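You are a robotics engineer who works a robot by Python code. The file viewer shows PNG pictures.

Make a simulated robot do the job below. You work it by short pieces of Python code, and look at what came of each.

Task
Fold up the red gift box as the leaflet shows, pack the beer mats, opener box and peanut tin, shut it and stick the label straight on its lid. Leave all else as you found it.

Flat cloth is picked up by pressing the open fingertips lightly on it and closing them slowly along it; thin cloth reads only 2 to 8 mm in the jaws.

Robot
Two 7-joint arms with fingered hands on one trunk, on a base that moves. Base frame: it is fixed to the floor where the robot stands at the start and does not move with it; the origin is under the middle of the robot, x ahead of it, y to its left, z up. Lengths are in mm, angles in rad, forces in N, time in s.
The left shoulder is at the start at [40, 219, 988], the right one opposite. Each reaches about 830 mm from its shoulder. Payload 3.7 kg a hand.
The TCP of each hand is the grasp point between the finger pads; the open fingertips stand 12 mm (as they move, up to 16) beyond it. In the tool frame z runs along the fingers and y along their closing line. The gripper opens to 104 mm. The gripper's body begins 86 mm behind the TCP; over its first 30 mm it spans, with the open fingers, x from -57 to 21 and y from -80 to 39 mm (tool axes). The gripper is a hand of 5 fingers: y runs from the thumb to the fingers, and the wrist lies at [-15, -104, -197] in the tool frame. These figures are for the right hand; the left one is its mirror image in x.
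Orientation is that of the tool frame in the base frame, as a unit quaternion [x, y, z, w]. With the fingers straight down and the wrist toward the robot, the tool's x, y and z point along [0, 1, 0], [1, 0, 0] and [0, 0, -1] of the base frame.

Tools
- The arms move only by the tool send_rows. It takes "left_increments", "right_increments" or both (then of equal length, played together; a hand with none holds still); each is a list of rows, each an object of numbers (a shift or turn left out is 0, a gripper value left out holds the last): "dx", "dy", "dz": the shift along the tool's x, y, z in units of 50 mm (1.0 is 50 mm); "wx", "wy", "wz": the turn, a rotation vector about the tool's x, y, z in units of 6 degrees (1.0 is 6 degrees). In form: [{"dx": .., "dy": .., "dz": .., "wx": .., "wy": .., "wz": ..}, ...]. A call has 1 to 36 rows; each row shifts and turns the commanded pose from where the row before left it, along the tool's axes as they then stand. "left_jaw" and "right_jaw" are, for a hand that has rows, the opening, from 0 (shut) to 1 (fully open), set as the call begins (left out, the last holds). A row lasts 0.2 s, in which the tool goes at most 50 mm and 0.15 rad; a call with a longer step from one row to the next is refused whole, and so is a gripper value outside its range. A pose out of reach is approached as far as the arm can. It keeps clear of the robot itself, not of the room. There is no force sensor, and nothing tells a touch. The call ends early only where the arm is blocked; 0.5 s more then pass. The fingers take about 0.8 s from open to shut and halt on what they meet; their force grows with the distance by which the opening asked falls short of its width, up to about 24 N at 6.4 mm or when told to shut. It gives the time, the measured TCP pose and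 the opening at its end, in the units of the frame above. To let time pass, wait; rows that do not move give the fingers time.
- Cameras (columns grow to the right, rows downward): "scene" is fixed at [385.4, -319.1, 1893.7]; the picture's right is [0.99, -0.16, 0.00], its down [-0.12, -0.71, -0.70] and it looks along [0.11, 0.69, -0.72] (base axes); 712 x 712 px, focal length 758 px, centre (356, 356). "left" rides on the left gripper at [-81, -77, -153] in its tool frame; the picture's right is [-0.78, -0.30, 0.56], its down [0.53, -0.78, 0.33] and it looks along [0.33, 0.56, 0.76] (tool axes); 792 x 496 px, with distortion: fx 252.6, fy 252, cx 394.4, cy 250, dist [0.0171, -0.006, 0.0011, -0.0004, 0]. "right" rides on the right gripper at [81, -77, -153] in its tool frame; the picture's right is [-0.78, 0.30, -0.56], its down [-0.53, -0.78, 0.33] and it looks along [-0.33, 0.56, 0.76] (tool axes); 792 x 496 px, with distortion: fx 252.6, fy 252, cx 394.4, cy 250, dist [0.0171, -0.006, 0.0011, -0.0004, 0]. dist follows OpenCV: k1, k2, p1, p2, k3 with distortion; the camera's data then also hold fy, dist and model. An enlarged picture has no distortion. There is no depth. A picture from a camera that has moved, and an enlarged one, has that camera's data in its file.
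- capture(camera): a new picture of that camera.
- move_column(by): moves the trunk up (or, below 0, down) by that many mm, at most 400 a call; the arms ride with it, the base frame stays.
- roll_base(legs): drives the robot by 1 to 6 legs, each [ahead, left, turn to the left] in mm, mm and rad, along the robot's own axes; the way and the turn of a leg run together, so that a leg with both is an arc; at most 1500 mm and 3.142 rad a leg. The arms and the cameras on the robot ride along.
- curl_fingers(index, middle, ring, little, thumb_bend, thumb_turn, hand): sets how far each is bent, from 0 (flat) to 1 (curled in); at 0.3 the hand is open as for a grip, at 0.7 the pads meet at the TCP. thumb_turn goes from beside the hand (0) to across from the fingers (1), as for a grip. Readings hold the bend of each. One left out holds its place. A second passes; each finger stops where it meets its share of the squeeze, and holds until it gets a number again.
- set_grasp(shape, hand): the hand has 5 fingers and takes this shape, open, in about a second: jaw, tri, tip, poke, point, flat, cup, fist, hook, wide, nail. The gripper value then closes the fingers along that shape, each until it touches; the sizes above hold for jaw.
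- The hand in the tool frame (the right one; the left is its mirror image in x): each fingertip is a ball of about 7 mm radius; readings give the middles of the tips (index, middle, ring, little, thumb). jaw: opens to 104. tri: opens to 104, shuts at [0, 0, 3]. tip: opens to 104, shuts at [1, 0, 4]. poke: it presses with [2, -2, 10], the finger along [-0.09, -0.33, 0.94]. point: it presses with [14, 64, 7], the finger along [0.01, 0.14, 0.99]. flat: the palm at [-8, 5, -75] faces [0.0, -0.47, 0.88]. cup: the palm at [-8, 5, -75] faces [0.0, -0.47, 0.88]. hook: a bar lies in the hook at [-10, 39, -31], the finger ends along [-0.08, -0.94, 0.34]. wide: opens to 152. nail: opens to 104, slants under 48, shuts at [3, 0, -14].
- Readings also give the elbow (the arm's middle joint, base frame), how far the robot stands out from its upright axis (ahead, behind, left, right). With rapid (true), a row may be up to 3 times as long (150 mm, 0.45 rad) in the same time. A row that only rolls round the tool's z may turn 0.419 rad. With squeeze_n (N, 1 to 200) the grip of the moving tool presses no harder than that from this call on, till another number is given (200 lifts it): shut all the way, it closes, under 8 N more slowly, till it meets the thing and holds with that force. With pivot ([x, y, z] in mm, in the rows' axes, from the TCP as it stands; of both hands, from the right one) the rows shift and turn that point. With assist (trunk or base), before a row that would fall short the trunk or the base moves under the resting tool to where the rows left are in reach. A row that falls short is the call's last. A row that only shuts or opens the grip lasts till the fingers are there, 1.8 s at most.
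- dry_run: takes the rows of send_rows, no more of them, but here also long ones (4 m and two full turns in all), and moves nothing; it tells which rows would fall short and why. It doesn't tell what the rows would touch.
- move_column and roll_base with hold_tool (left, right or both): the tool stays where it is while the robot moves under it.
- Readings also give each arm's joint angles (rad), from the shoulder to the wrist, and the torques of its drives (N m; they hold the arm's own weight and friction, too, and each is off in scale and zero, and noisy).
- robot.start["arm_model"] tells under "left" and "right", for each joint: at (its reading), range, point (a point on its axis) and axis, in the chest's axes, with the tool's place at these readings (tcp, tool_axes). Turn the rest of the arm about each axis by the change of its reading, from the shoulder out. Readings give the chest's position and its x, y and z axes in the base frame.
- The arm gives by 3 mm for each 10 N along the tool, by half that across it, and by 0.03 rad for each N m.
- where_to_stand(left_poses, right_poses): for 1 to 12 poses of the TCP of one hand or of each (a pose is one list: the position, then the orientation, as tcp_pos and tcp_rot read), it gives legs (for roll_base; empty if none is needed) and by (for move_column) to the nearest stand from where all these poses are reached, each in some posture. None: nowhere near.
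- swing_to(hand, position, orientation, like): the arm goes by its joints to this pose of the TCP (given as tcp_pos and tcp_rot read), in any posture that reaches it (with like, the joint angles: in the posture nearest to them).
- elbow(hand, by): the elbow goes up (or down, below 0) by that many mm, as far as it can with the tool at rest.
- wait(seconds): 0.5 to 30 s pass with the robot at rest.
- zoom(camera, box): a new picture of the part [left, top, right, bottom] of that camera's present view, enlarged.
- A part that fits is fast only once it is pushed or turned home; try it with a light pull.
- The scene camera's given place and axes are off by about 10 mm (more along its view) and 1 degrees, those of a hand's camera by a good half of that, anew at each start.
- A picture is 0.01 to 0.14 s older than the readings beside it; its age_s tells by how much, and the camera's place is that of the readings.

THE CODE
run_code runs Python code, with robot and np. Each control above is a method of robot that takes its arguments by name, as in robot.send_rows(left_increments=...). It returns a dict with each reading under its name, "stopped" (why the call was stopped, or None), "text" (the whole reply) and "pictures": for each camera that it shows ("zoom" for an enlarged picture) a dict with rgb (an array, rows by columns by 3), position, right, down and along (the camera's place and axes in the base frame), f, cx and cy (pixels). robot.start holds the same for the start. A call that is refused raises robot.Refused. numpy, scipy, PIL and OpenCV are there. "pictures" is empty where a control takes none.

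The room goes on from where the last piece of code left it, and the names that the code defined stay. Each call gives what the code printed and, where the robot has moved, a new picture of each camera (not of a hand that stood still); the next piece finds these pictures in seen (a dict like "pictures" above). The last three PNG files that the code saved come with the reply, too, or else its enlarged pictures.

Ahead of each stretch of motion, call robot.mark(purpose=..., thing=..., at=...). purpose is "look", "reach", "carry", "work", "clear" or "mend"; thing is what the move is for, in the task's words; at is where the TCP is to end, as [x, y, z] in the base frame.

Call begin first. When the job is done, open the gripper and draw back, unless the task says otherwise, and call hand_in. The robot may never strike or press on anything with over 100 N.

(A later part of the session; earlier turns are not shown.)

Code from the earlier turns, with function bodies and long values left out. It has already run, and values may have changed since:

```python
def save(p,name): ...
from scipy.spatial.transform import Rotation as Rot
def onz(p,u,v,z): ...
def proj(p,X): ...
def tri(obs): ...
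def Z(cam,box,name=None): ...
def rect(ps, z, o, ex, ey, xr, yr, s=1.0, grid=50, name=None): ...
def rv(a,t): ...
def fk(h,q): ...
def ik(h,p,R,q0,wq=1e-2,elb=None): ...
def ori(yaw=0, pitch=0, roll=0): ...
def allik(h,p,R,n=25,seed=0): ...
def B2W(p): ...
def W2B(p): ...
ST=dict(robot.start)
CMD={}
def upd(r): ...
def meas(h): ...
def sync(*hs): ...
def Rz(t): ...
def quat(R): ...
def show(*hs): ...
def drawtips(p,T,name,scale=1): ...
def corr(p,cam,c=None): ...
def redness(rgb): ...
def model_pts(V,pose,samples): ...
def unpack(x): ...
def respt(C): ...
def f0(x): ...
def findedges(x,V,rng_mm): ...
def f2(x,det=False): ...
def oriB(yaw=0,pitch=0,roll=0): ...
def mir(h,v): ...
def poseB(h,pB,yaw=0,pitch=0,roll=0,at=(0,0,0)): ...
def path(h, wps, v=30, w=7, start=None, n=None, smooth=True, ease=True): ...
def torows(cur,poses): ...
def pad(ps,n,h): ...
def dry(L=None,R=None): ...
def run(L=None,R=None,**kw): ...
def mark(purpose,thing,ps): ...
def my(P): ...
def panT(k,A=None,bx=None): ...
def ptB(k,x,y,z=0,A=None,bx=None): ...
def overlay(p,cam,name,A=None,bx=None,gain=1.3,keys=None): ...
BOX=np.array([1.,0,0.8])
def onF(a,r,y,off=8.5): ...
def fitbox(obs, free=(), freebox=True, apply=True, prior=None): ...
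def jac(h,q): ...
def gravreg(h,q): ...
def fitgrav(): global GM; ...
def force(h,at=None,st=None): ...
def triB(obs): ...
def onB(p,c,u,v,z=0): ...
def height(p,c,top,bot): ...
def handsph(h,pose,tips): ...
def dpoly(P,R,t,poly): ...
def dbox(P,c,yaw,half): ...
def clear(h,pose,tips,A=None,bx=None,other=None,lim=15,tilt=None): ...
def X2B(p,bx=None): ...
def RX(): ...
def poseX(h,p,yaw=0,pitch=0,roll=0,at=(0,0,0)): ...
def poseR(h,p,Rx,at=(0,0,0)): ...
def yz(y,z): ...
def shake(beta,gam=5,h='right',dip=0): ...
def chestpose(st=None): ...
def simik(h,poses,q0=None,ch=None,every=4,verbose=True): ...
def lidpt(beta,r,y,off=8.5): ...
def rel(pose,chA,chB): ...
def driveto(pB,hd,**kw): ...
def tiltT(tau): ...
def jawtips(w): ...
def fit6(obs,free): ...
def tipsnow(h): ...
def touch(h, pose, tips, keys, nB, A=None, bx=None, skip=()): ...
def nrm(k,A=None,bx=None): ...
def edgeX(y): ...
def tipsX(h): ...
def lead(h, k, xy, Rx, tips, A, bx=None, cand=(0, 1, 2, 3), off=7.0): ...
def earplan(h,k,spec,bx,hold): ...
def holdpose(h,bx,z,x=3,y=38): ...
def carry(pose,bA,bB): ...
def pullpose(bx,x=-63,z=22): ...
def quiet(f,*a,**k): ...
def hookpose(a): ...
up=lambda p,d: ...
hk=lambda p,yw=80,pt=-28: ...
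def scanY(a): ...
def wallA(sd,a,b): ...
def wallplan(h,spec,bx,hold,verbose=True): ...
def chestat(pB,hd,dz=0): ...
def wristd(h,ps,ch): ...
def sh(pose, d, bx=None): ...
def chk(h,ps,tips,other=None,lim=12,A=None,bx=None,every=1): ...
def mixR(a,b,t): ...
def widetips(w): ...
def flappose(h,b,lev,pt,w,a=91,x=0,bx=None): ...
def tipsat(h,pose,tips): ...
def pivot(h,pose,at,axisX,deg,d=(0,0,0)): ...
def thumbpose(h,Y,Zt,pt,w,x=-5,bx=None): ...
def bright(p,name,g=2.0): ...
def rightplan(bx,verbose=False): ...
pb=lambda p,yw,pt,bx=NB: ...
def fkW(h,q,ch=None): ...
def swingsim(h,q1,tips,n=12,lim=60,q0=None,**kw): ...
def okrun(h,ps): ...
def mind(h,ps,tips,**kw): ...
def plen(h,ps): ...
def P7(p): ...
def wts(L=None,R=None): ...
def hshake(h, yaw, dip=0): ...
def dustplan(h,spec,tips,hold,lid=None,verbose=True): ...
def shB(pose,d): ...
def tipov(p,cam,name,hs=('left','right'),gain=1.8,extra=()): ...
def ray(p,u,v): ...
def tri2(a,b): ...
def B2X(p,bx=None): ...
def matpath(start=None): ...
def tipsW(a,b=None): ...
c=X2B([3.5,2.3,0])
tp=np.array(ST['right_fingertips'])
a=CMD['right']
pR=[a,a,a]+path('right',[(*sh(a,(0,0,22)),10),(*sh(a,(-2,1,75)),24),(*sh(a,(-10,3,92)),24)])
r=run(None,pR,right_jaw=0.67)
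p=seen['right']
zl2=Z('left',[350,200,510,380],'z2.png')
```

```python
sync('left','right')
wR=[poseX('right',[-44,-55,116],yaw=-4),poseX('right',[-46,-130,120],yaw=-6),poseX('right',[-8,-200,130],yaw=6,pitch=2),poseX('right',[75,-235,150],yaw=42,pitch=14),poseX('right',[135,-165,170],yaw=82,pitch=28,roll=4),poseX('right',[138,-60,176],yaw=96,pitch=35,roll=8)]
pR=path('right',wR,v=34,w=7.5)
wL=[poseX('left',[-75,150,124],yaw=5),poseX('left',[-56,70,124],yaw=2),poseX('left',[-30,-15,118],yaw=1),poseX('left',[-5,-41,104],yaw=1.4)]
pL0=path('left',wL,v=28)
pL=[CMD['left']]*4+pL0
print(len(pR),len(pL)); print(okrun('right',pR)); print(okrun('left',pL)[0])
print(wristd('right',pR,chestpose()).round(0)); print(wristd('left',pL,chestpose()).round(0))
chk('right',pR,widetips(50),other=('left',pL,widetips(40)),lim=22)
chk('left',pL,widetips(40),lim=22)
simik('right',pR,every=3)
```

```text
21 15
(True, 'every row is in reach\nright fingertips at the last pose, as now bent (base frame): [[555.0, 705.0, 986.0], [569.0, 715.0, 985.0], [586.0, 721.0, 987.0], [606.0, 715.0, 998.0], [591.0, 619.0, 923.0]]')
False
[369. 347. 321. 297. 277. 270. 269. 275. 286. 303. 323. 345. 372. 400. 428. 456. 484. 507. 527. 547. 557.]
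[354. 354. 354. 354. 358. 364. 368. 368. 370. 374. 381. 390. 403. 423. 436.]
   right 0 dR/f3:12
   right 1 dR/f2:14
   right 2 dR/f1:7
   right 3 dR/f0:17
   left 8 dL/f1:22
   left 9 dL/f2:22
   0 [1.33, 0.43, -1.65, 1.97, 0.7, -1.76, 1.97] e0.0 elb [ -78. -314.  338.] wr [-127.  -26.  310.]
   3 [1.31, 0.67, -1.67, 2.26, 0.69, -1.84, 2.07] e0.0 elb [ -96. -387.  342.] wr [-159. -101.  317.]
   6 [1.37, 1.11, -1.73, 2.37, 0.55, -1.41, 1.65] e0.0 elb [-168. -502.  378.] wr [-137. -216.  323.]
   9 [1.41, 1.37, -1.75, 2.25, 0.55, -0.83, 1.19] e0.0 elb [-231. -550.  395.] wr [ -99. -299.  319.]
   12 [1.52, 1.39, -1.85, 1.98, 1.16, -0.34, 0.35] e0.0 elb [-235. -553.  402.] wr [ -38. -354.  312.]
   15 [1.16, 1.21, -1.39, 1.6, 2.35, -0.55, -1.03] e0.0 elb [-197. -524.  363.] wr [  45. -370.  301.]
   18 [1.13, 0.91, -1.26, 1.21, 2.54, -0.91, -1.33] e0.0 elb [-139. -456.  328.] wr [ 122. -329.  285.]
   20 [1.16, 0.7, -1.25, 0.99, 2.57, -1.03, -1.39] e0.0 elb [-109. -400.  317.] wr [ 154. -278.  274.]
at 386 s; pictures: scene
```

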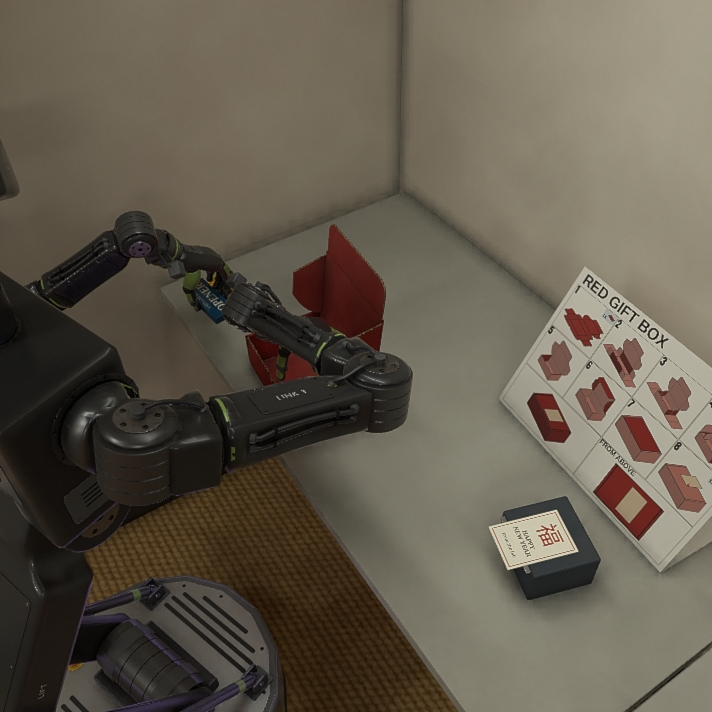

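```python
print(okrun('left',pL)[1]); simik('left',pL,every=2)
```

```text
left hand would fall short: row 13, 14, 15 (row 13: the arm would meet the other arm; short by 22.0 mm and 0.0 rad; the last pose is in reach with the trunk moved by -150.0 mm; with assist the robot looks for a place from which the rows are in reach)
left fingertips at the last pose, as now bent (base frame): [[462.0, 639.0, 882.0], [455.0, 656.0, 882.0], [450.0, 671.0, 886.0], [442.0, 683.0, 899.0], [407.0, 625.0, 883.0]]
   0 [0.45, 0.58, -0.43, 2.04, 0.55, -1.51, 0.4] e0.0 elb [-401.  348.  178.] wr [-163.  246.  316.]
   2 [0.45, 0.58, -0.43, 2.04, 0.55, -1.51, 0.4] e0.0 elb [-401.  348.  178.] wr [-163.  246.  316.]
   4 [0.48, 0.55, -0.46, 2.03, 0.54, -1.52, 0.4] e0.0 elb [-391.  342.  177.] wr [-156.  235.  317.]
   6 [0.56, 0.43, -0.56, 1.99, 0.49, -1.56, 0.4] e0.0 elb [-357.  315.  174.] wr [-136.  190.  321.]
   8 [0.59, 0.32, -0.66, 1.98, 0.4, -1.6, 0.45] e0.0 elb [-335.  284.  168.] wr [-132.  138.  321.]
   10 [0.62, 0.2, -0.75, 1.93, 0.32, -1.63, 0.5] e0.0 elb [-315.  248.  166.] wr [-128.   84.  320.]
   12 [0.65, 0.07, -0.84, 1.84, 0.23, -1.62, 0.55] e0.0 elb [-297.  210.  167.] wr [-120.   30.  316.]
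   14 [0.67, -0.02, -0.88, 1.69, 0.18, -1.56, 0.58] e0.0 elb [-285.  183.  172.] wr [-99.  -3. 301.]
at 388 s; pictures: scene
```

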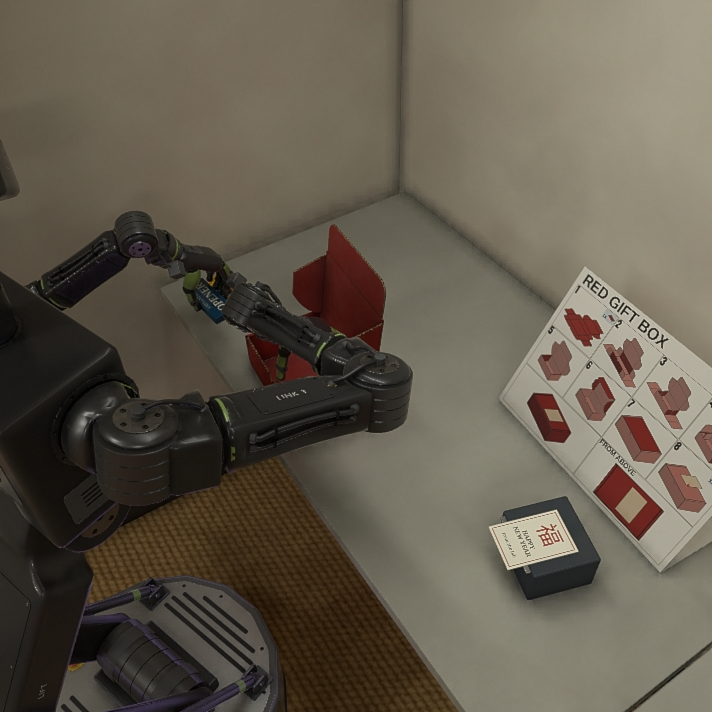

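```python
wR=[(*poseX('right',[-48,-48,115],yaw=-3),22),poseX('right',[-54,-125,120],yaw=-6),poseX('right',[-10,-200,130],yaw=4,pitch=2),poseX('right',[75,-235,150],yaw=42,pitch=14),poseX('right',[135,-165,170],yaw=82,pitch=28,roll=4),poseX('right',[138,-60,176],yaw=96,pitch=35,roll=8)]
pR=path('right',wR,v=34,w=7.5)
pL=[CMD['left']]*5+path('left',wL,v=25)
print(len(pR),len(pL)); print(wristd('right',pR,chestpose()).min())
chk('right',pR,widetips(50),other=('left',pL,widetips(40)),lim=18)
rr=dry(pL,pR); print(rr if isinstance(rr,str) else '')
```

```text
22 18
268.5613367550778
   right 0 dR/f3:14
   right 3 dR/f1:15
left 18 left hand would fall short: row 15, 16, 17, 18 (row 15: the arm would meet the other arm; short by 7.0 mm and 0.0 rad; the last pose is in reach with the trunk moved by -150.0 mm; with assist the robot looks for a place from which the rows are in reach)
left fingertips at the last pose, as now bent (base frame): [[461.0, 640.0, 882.0], [456.0, 655.0, 882.0], [451.0, 669.0, 886.0], [442.0, 683.0, 899.0], [407.0, 625.0, 883.0]]
right 22 every row is in reach
right fingertips at the last pose, as now bent (base frame): [[555.0, 706.0, 986.0], [569.0, 715.0, 986.0], [586.0, 721.0, 987.0], [606.0, 716.0, 999.0], [591.0, 620.0, 923.0]]
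at 390 s; pictures: scene
```

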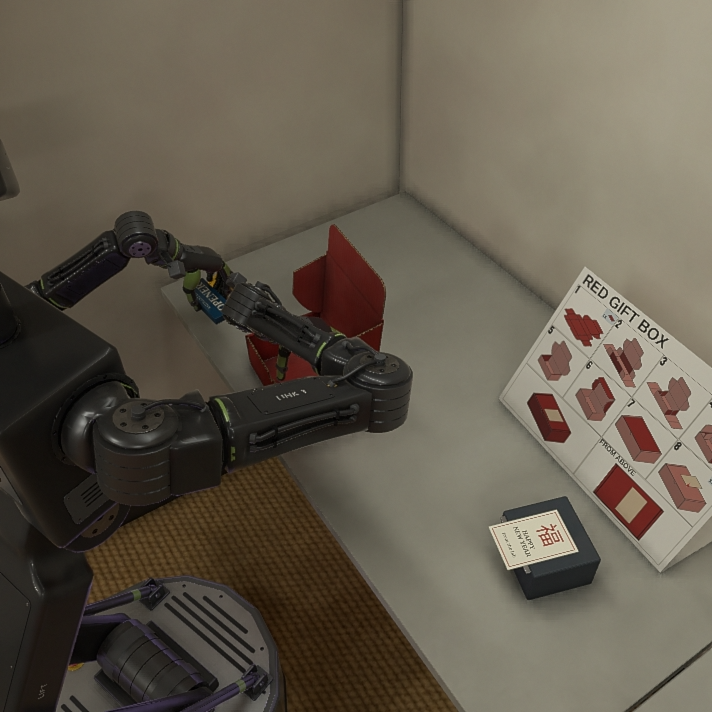

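```python
mark('carry','opener box',pL)
r=run(pL,pR,right_jaw=0.3); print(r['stopped']); show()
```

```text
None
left tcpB [  3.3 -33.5 104.1] err [1.6 0.4 0.1] rot err [-0.  -0.3  0.1] w 37.0 bend [0.56, 0.56, 0.57, 0.61, 0.54, 1.0]
   q [0.749, 0.037, -0.97, 1.688, 0.26, -1.534, 0.675] elbowB [-276.6  202.9  187. ] tq [12.54, -3.72, 5.01, 4.84, -0.4, 0.79, 0.08]
   tipsB [[27.2, -43.8, 100.5], [29.8, -26.2, 101.2], [32.2, -10.6, 104.2], [30.9, 5.2, 117.2], [-27.3, -29.6, 100.9]]
right tcpB [137.9 -76.8 173.9] err [-1.4  0.7 -2.1] rot err [-0.1  0.2 -0.2] w 46.0 bend [0.52, 0.52, 0.53, 0.52, 0.52, 1.0]
   q [1.129, 0.693, -1.162, 0.997, 2.485, -1.049, -1.342] elbowB [-116.2 -395.8  309.1] tq [17.75, 2.99, 6.0, 2.76, 0.9, 0.16, -0.15]
   tipsB [[136.3, -49.4, 188.8], [153.1, -51.2, 185.0], [169.2, -54.3, 187.0], [184.1, -61.5, 196.0], [133.2, -99.9, 153.2]]
t 395.7 base [26.7, 375.0, 0.744] chest [31.6, 377.4, 1191.3]
at 396 s; pictures: scene, right, left
```

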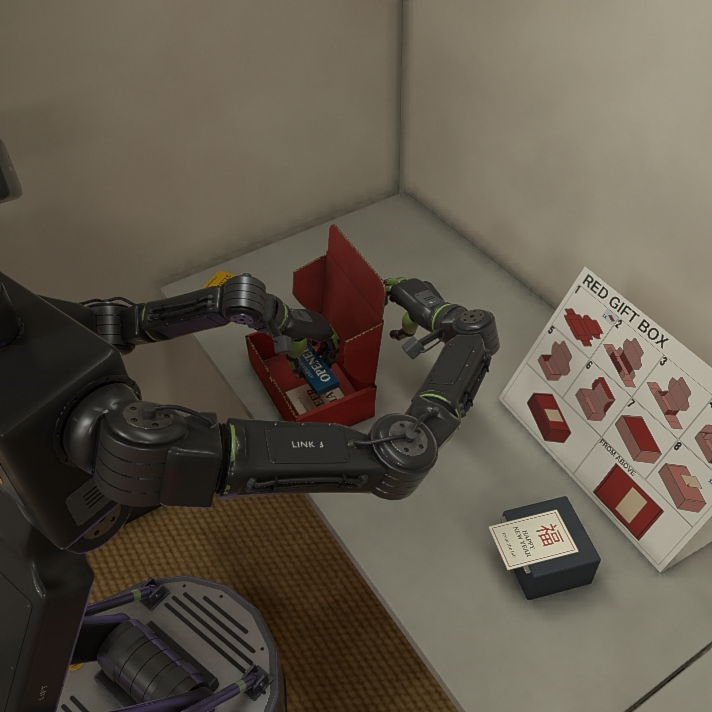

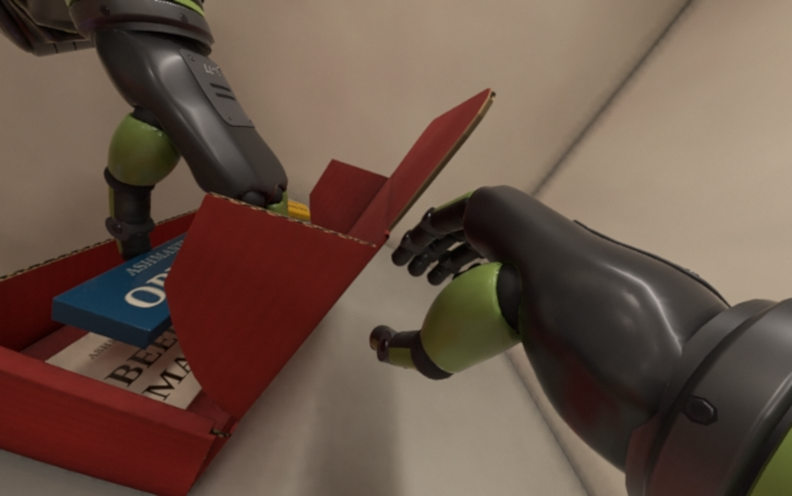

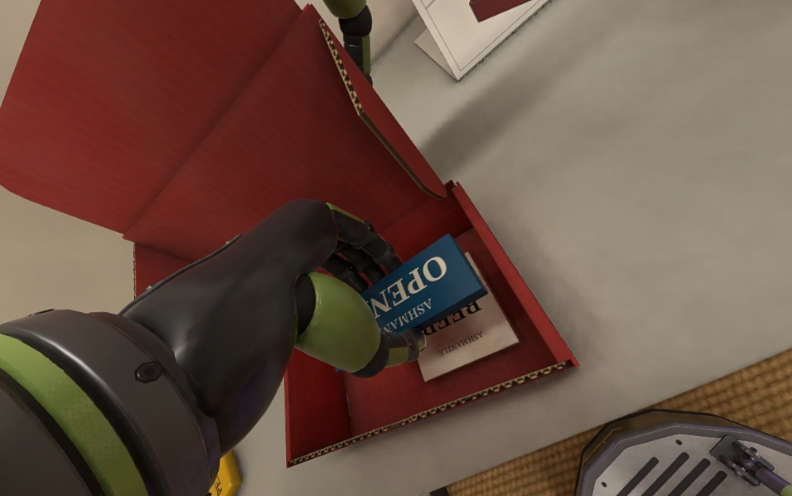

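```python
p=seen['left']
zl=Z('left',[400,160,600,400],'z1.png')
overlay(p,'left','o1.png',keys=['base','F','B','sL','pL','sR','pR','lid','dR'])
overlay(seen['right'],'right','o2.png',keys=['base','F','B','sR','pR','lid','dR','tuck'])
print('FR',B2X(onB(p,'left',579,366,78.5)).round(1),'FL',B2X(onB(p,'left',286,467,78.5)).round(1),'BR',B2X(onB(p,'left',459,182,78.5)).round(1))
print('opener',B2X(onB(p,'left',447,234,105.3)).round(1),B2X(onB(p,'left',487,292,90.3)).round(1))
print('mats',B2X(onB(p,'left',519,342,16.8)).round(1),B2X(onB(p,'left',425,381,16.8)).round(1))
print(B2X(W2B(meas('left')[0])))
```

```text
FR [ -77.9 -121.7   78.5] FL [-76.7 121.4  78.5] BR [  75.4 -122.4   78.5]
opener [ 19.5 -97.1 105.3] [-24.7 -99.9  90.3]
mats [-49.8 -92.9  16.8] [-50.1   0.4  16.8]
[ -3.5 -40.3 104.1]
at 396 s; pictures: z1.png, o1.png, o2.png
```

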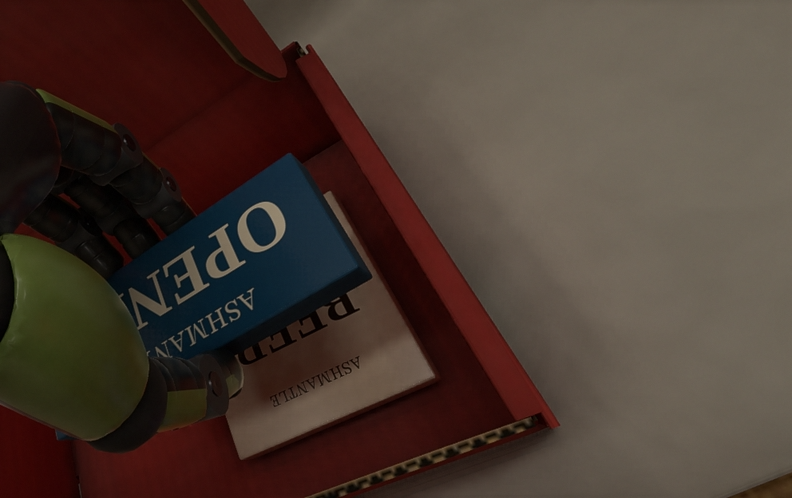

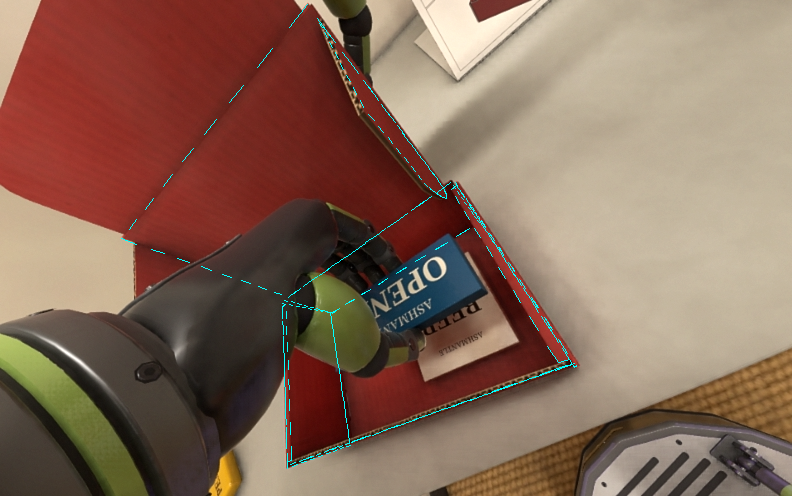

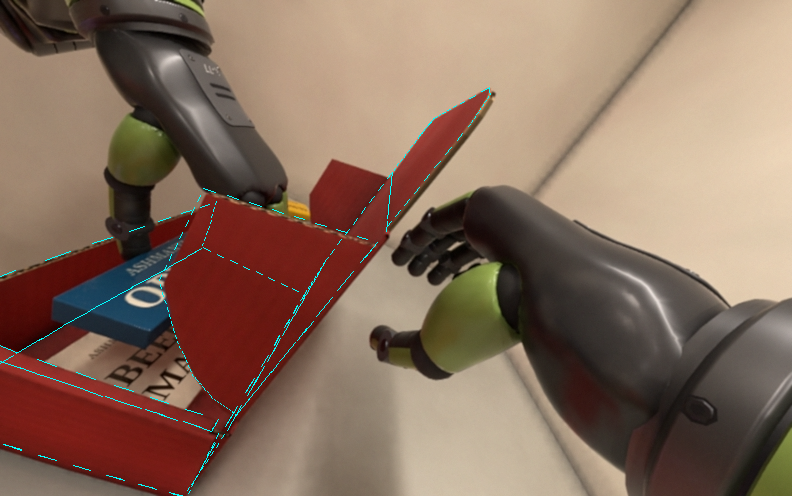

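```python
sync('left')
pL=path('left',[(*poseX('left',[-3,-42,85],yaw=-0.5),14),(*poseX('left',[-3,-43,46],yaw=-0.8),18),(*poseX('left',[-3,-43,30.3],yaw=-0.8),8)])
print(len(pL)); chk('left',pL,widetips(40),lim=12)
mark('carry','opener box',pL)
r=run(pL,None); print(r['stopped']); show('left'); print(B2X(W2B(meas('left')[0])))
```

```text
7
None
left tcpB [  2.5 -37.1  29.7] err [-0.9 -0.9 -0.6] rot err [0.  0.  0.3] w 37.6 bend [0.57, 0.57, 0.57, 0.61, 0.54, 1.0]
   q [0.653, 0.056, -1.023, 1.566, 0.208, -1.328, 0.649] elbowB [-302.7  202.9  163. ] tq [12.41, -4.77, 4.77, 5.22, -0.32, 0.66, 0.11]
   tipsB [[26.0, -47.4, 26.3], [29.2, -30.8, 26.7], [32.1, -15.3, 29.7], [31.4, 0.6, 42.7], [-27.8, -30.8, 26.2]]
t 397.7 base [26.7, 375.0, 0.744] chest [31.5, 377.4, 1191.3]
[ -3.7 -44.1  29.7]
at 398 s; pictures: scene, left
```

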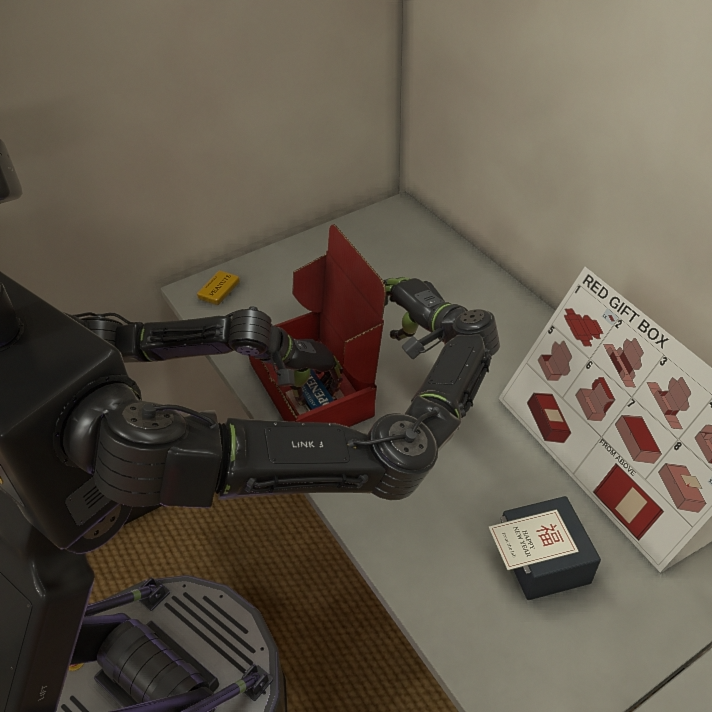

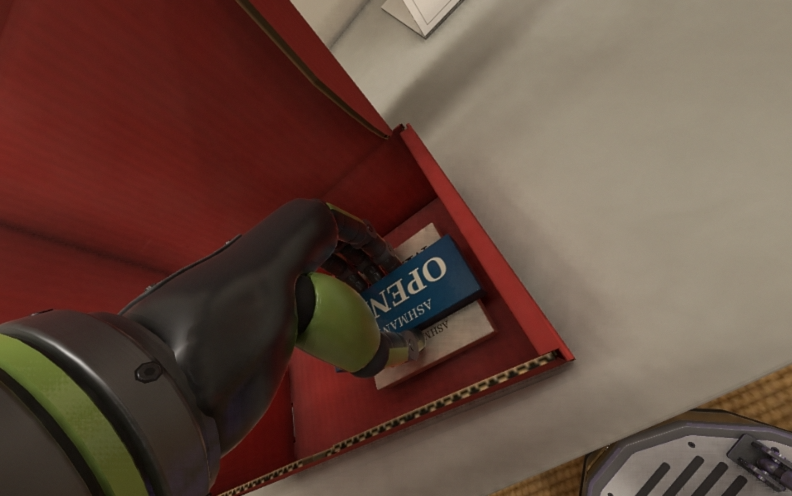

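```python
zt=Z('scene',[158,228,278,348],'z1.png')
```

```text
at 398 s; pictures: z1.png
```

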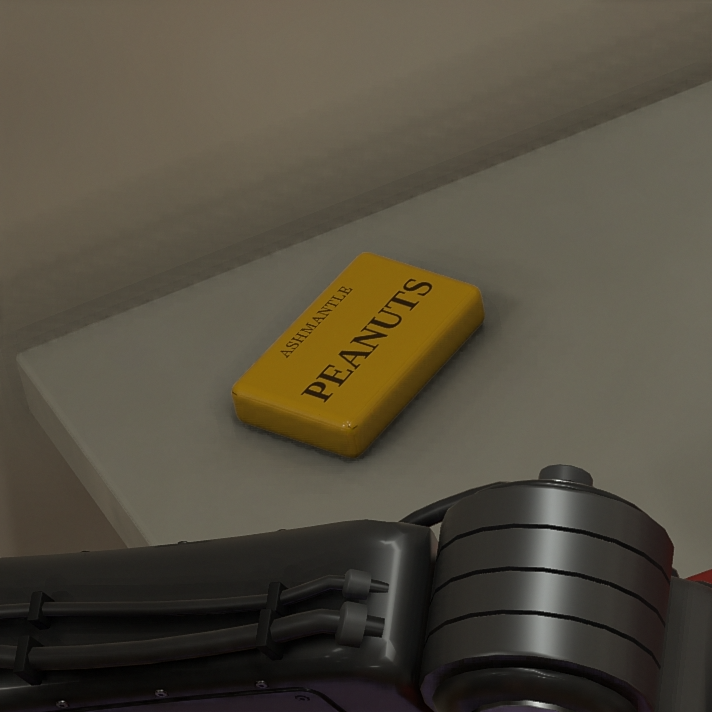

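```python
pts=np.array([onB(zt,'scene',u,v,14.5) for u,v in [(362,247),(487,286),(353,431),(227,390)]]); print(pts.round(1),pts.mean(0))
for i in range(4):
    d=pts[(i+1)%4]-pts[i]; print(np.linalg.norm(d).round(1), np.degrees(np.arctan2(d[1],d[0])).round(1))
a=CMD['left']
p1=[a,a]+path('left',[(*sh(a,(0,0,25)),12),(*sh(a,(-12,6,76)),26)])
tc=pts.mean(0)[:2]+np.array([3,2]); ty=28.; tx=np.array([-np.sin(np.radians(ty)),np.cos(np.radians(ty))])
p2=path('left',[poseX('left',[-55,20,118],yaw=0),poseX('left',[-66,110,120],yaw=6),poseB('left',[-15,250,112],yaw=14),poseB('left',[*(tc-9*tx),66],yaw=ty)],v=36,start=p1[-1])
print(len(p1),len(p2),okrun('left',p1+p2)[0]); chk('left',p1,widetips(62),lim=12); chk('left',p2,widetips(115),lim=25)
simik('left',p1+p2,every=4)
```

```text
[[ 53.2 420.1  14.5]
 [ 78.2 370.   14.5]
 [ -3.6 330.1  14.5]
 [-28.3 379.3  14.5]] [ 24.9 374.9  14.5]
56.0 -63.5
91.0 -154.0
55.1 116.6
91.1 26.6
8 13 True
   left 3 dL/f2:14
   left 4 dL/f0:18
   left 12 wall/tip3:10
   0 [0.65, 0.06, -1.02, 1.57, 0.22, -1.32, 0.64] e0.0 elb [-296.  203.  164.] wr [-96.  -2. 227.]
   4 [0.68, 0.06, -1.0, 1.61, 0.24, -1.39, 0.64] e0.0 elb [-289.  204.  170.] wr [-96.  -2. 252.]
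   8 [0.72, 0.12, -0.94, 1.81, 0.31, -1.57, 0.64] e0.0 elb [-285.  225.  179.] wr [-118.   21.  307.]
   12 [0.65, 0.42, -0.74, 1.99, 0.46, -1.56, 0.58] e0.0 elb [-336.  313.  184.] wr [-135.  145.  317.]
   16 [0.61, 0.58, -0.57, 1.85, 0.45, -1.49, 0.65] e0.0 elb [-368.  354.  198.] wr [-117.  248.  307.]
   20 [0.67, 0.57, -0.52, 1.45, 0.4, -1.28, 0.62] e0.0 elb [-354.  355.  207.] wr [-67. 333. 263.]
at 398 s; pictures: scene
```

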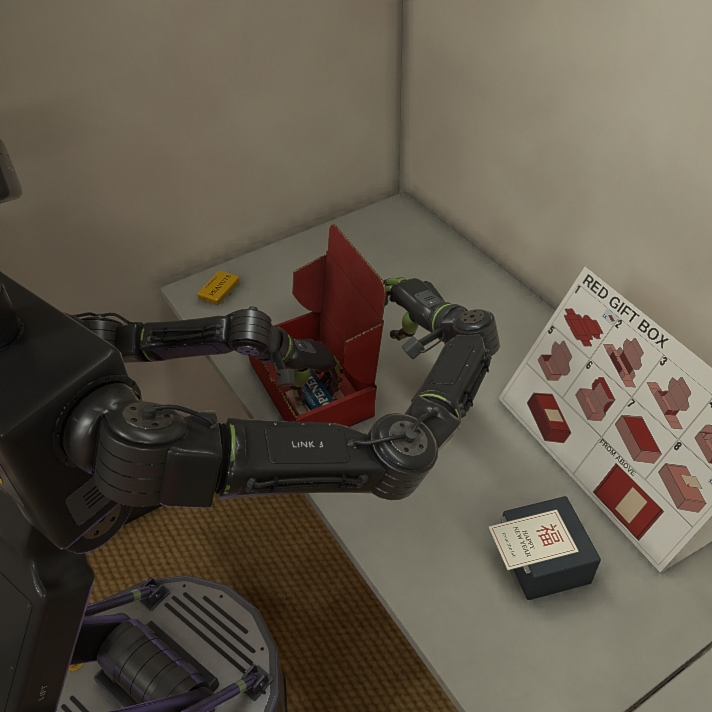

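```python
ty=26.3; tx=np.array([-np.sin(np.radians(ty)),np.cos(np.radians(ty))]); tc=pts.mean(0)[:2]+np.array([2,1])
p2=path('left',[poseX('left',[-57,20,118],yaw=0),poseX('left',[-70,110,120],yaw=6),poseB('left',[-18,250,112],yaw=14),poseB('left',[*(tc-14*tx),66],yaw=ty)],v=36,start=p1[-1])
chk('left',p2,widetips(112),lim=22)
mark('clear','opener box',p1)
r=run(p1,None,left_jaw=0.42); print(r['stopped'])
if not r['stopped']:
    pl1=r['pictures'].get('left')
    mark('reach','peanut tin',p2)
    r=run(p2,None,left_jaw=0.74); print(r['stopped']); show('left')
    if pl1: bright(pl1,'l1.png',1.4)
```

```text
left 3 dL/f2:18
   left 4 dL/f1:21
   left 12 wall/tip3:17
None
None
left tcpB [ 31.5 362.2  65. ] err [-1.6 -1.2 -1. ] rot err [ 0.1  0.1 -0. ] w 113.2 bend [0.29, 0.28, 0.27, 0.27, 0.38, 0.97]
   q [0.663, 0.567, -0.527, 1.464, 0.408, -1.283, 0.609] elbowB [-358.2  355.8  205. ] tq [13.4, 3.73, 5.65, 4.89, -0.4, 0.77, 0.06]
   tipsB [[90.0, 384.3, 65.4], [82.9, 400.2, 62.9], [76.6, 414.4, 67.4], [66.9, 427.8, 87.1], [-26.4, 333.8, 66.9]]
t 404.1 base [26.7, 375.0, 0.744] chest [31.9, 378.3, 1191.0]
at 404 s; pictures: scene, left
```

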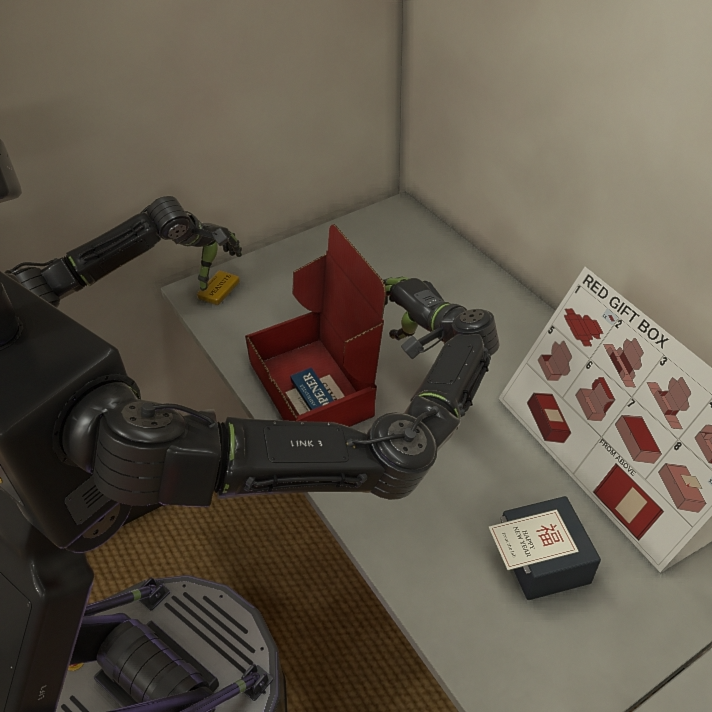

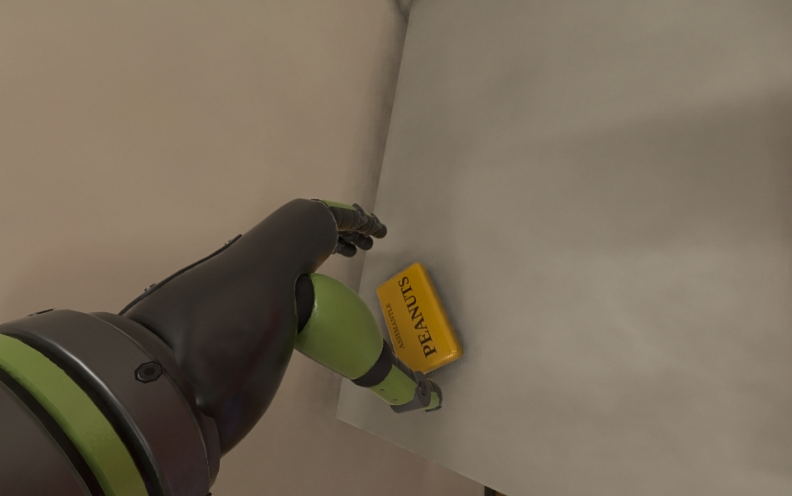

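```python
zt2=Z('left',[350,250,490,390],'z1.png')
zs=Z('scene',[240,300,380,440],'z2.png'); overlay(zs,'scene','o2.png',keys=['base','F','B','sL','pL','sR','pR'],gain=1.7)
```

```text
at 404 s; pictures: z1.png, z2.png, o2.png
```

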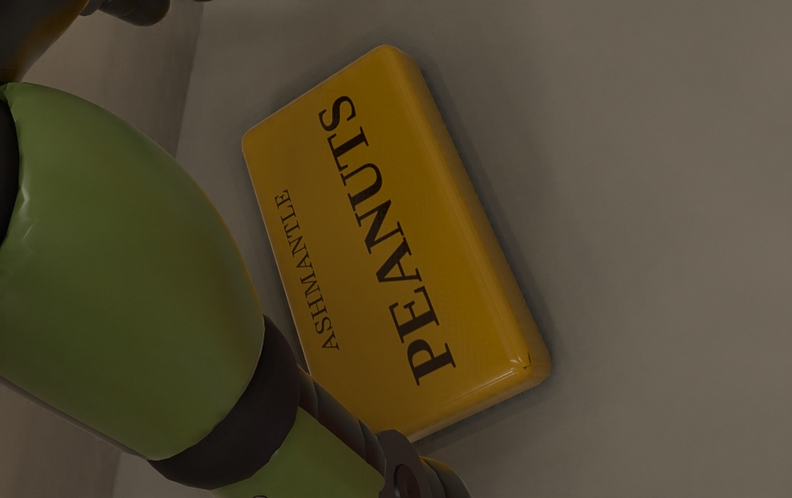

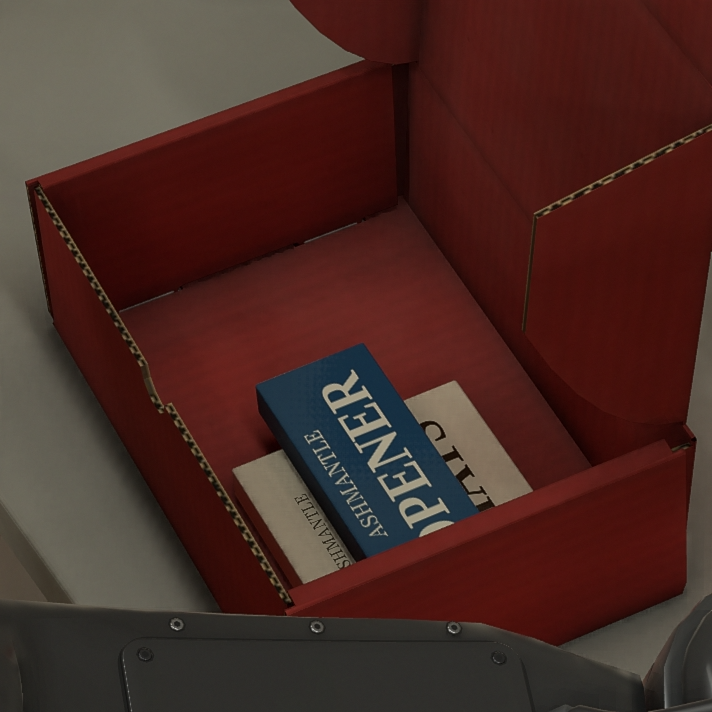

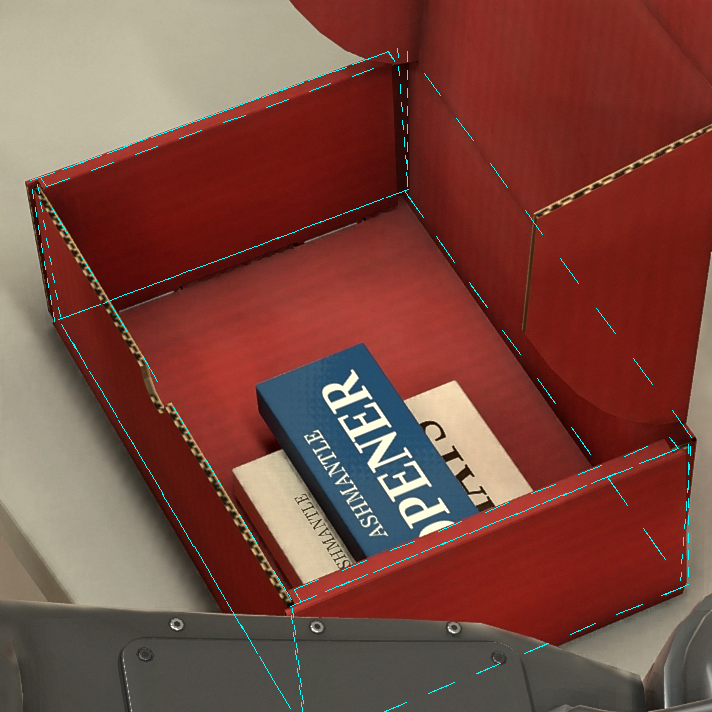

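```python
q=np.array([onB(zt2,'left',u,v,14.5) for u,v in [(238,133),(390,38),(533,372)]]); print(q.round(1))
c=(q[0]+q[2])/2; d=q[1]-q[2]; print(c, np.linalg.norm(d), np.degrees(np.arctan2(d[1],d[0])), np.linalg.norm(q[0]-q[1]))
print('bottom', onB(zt2,'left',556,374,2), onB(zt2,'left',416,60,2))
for u,v,z in [(256,386,31.8),(362,343,31.8),(233,469,16.8),(454,381,16.8)]: print(B2X(onB(zs,'scene',u,v,z)).round(1))
print('wall', onB(seen['left'],'left',337,418,0), onB(seen['left'],'left',408,20,0))
```

```text
[[ 58.2 421.5  14.5]
 [ 81.5 372.3  14.5]
 [  0.3 333.4  14.5]]
[ 29.3 377.5  14.5] 90.02195799009246 25.568587416970008 54.46796466916008
bottom [  0.1 332.6   2. ] [ 78.8 370.7   2. ]
[-31.5  21.7  31.8]
[13.3 22.7 31.8]
[-51.9   0.3  16.8]
[41.   0.9 16.8]
wall [-67.9 465.1   0. ] [538.  421.6   0. ]
at 404 s; pictures: none, as the robot has not moved
```

```python
sync('left')
ty=25.8; tx=np.array([-np.sin(np.radians(ty)),np.cos(np.radians(ty))]); tc=np.array([28.8,377.0])
g=[*(tc-8*tx),12.4]
pL=path('left',[(*poseB('left',[g[0],g[1],42],yaw=ty,roll=3),14),(*poseB('left',g,yaw=ty,roll=3),12)])
chk('left',pL,widetips(112),lim=14)
mark('reach','peanut tin',pL)
r=run(pL,None); print(r['stopped']); show('left'); print(g)
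```

```text
left 1 wall/tip3:13
   left 2 wall/tip3:12
   left 3 nuts/thumb:8 wall/tip3:12
   left 4 table/tip0:8 nuts/thumb:3 wall/tip3:12
   left 5 table/tip0:3 nuts/thumb:2 wall/tip3:12
None
left tcpB [ 31.3 368.8  13.5] err [-0.9 -1.   1.1] rot err [-0.1  0.3  0. ] w 113.2 bend [0.29, 0.28, 0.27, 0.27, 0.38, 0.97]
   q [0.641, 0.539, -0.588, 1.339, 0.347, -1.157, 0.607] elbowB [-358.3  347.1  196.7] tq [14.09, 4.18, 5.41, 4.96, -0.37, 0.6, 0.14]
   tipsB [[90.1, 390.5, 13.3], [83.0, 406.5, 11.7], [77.0, 420.6, 17.1], [67.9, 433.1, 37.5], [-26.7, 340.9, 15.6]]
t 405.8 base [26.7, 375.0, 0.744] chest [31.9, 378.3, 1191.1]
[np.float64(32.28184879497862), np.float64(369.7974498287825), 12.4]
at 406 s; pictures: scene, left
```

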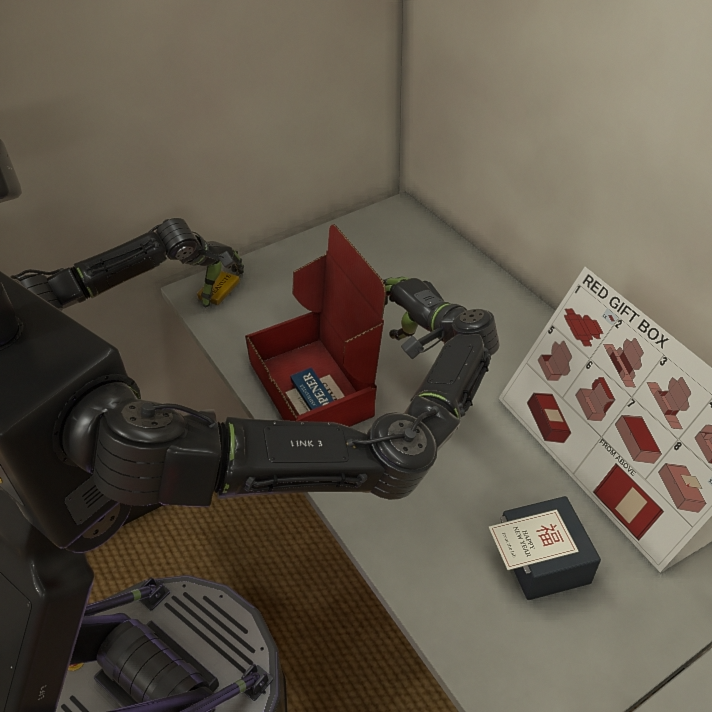

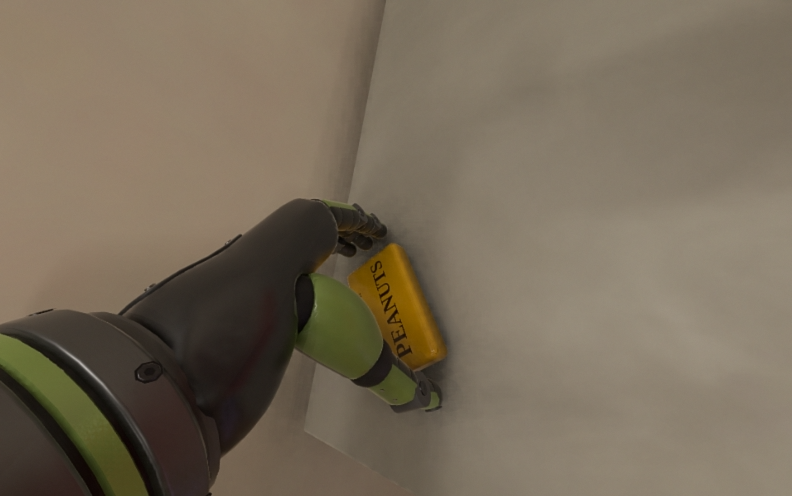

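```python
a=CMD['left']
pL=[sh(a,(0.4,0.4,-0.7)),sh(a,(0.8,0.8,-1.4))]
mark('reach','peanut tin',pL)
r=run(pL,None,left_jaw=0.0,squeeze_n=12); print(r['stopped']); show('left'); print(ST['left_fingertips'])
```

```text
None
left tcpB [ 31.8 369.   12.7] err [-1.4 -1.4  1.7] rot err [-0.3  0.5  0. ] w 90.1 bend [0.37, 0.38, 0.38, 0.42, 0.33, 0.98]
   q [0.642, 0.538, -0.588, 1.332, 0.351, -1.155, 0.604] elbowB [-356.4  346.8  199.8] tq [13.99, 3.71, 5.2, 4.3, -0.37, 0.59, 0.08]
   tipsB [[78.5, 385.4, 7.9], [71.2, 400.1, 8.7], [64.0, 416.0, 13.7], [54.7, 426.9, 28.4], [-17.8, 345.6, 10.5]]
t 407.8 base [26.7, 375.0, 0.744] chest [31.9, 378.1, 1191.1]
[[-5.8, 49.2, 4.0], [10.6, 49.0, 4.1], [28.3, 49.4, 0.0], [42.9, 45.7, -14.0], [0.4, -54.8, 2.8]]
at 408 s; pictures: scene, left
```

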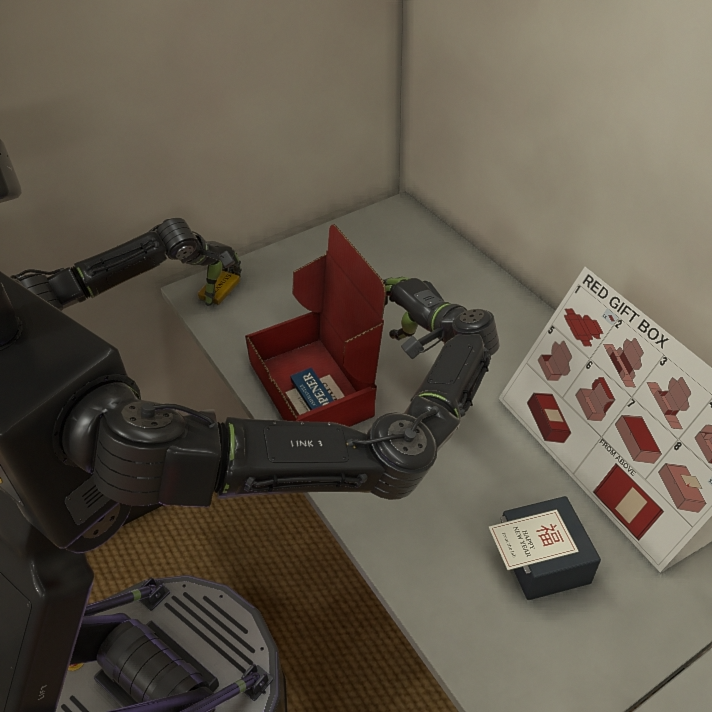

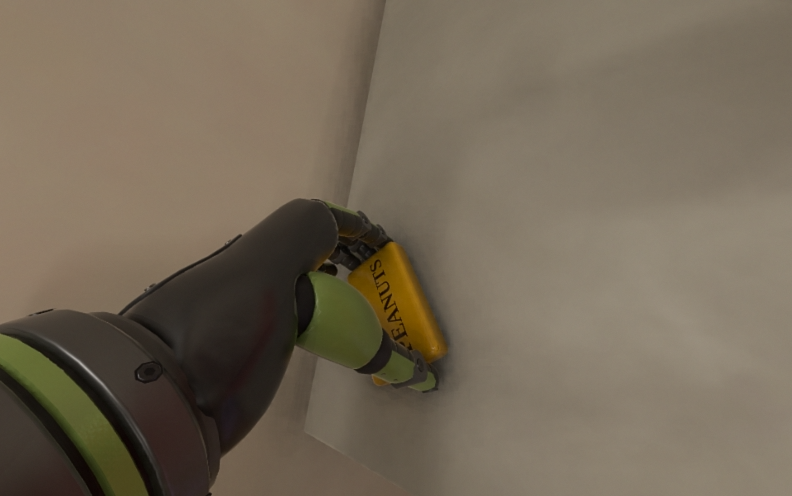

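```python
sync('left'); tp=np.array(ST['left_fingertips'])*[-1,1,1]
pL=path('left',[(*poseB('left',[30,364,45],yaw=25.8,roll=3),14),poseB('left',[0,300,100],yaw=18,roll=3),poseX('left',[-62,185,114],yaw=10,roll=3),poseX('left',[-66,100,114],yaw=6,roll=3),poseX('left',[-46,43,112],yaw=2,roll=3),poseX('left',[-6,43,103],yaw=0,roll=3)],v=30)
print(len(pL),okrun('left',pL)[0]); chk('left',pL[2:],tp,lim=18)
if mind('left',pL[3:],tp)>7:
    mark('carry','peanut tin',pL)
    r=run(pL,None); print(r['stopped']); show('left')
```

```text
16 True
   left 12 F/thumb:17 dL/f3:15
   left 13 F/thumb:18 dL/f3:12
None
left tcpB [15.5 48.5 99.3] err [ 0.  -0.5 -3.7] rot err [ 0.2 -0.1  0.1] w 90.6 bend [0.37, 0.38, 0.38, 0.42, 0.33, 0.97]
   q [0.74, 0.202, -0.88, 1.726, 0.349, -1.48, 0.52] elbowB [-290.9  254.8  187.4] tq [13.1, -1.71, 5.59, 5.01, -0.37, 0.82, 0.1]
   tipsB [[63.0, 34.5, 95.1], [66.0, 52.0, 95.2], [68.7, 66.6, 101.5], [67.7, 82.0, 115.8], [-38.9, 56.8, 95.8]]
t 412.1 base [26.7, 375.0, 0.744] chest [32.1, 377.2, 1192.3]
at 412 s; pictures: scene, left
```

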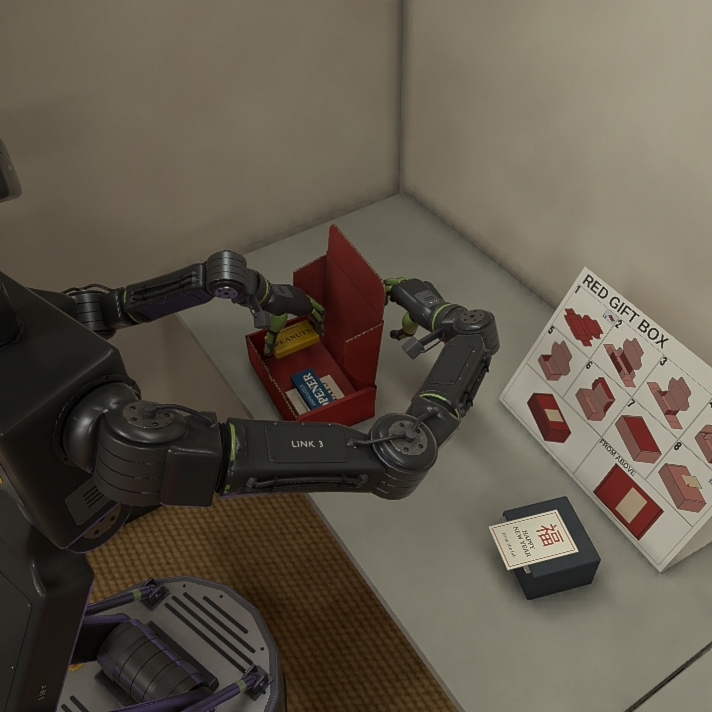

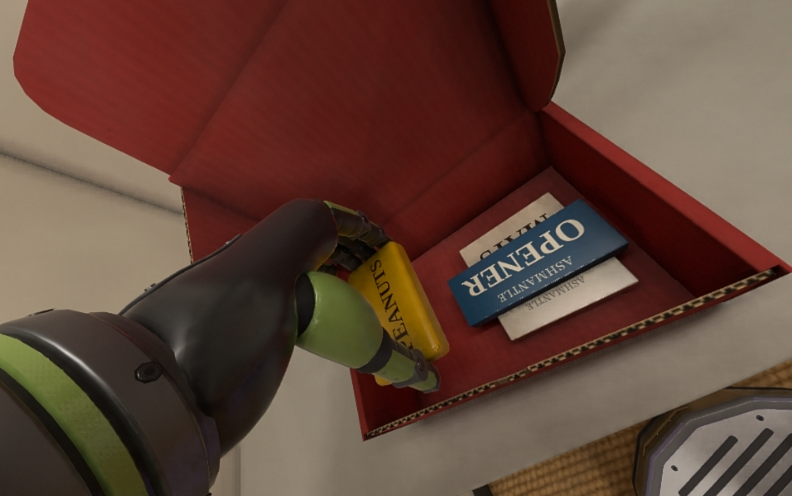

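```python
p=seen['left']
zl=Z('left',[370,140,792,400],'z1.png'); bright(zl,'z1.png',1.8)
for u,v,z in [(447,283,31.8),(470,325,31.8),(582,198,31.8),(629,242,31.8)]: print('opener',B2X(onB(p,'left',u,v,z)).round(1))
for u,v,z in [(392,240,101.5),(441,355,101.5),(449,350,88)]: print('tin',B2X(onB(p,'left',u,v,z)).round(1))
print('FL',B2X(onB(p,'left',363,441,78.5)).round(1),'BR',B2X(onB(p,'left',553,100,78.5)).round(1), 'TCP',B2X(W2B(meas('left')[0])))
overlay(p,'left','o1.png',keys=['base','F','B','sL','pL','sR','pR','lid','dR','dL','tuck'])
```

```text
opener [14.8 22.5 31.8]
opener [-28.3  20.7  31.8]
opener [  16.3 -103.1   31.8]
opener [ -27.7 -102.6   31.8]
tin [ 40.2  25.8 101.5]
tin [-52.4  23.5 101.5]
tin [-49.3  23.3  88. ]
FL [-76.8 119.7  78.5] BR [  71.3 -123.3   78.5] TCP [-5.9 42.5 99.3]
at 412 s; pictures: z1.png, o1.png
```

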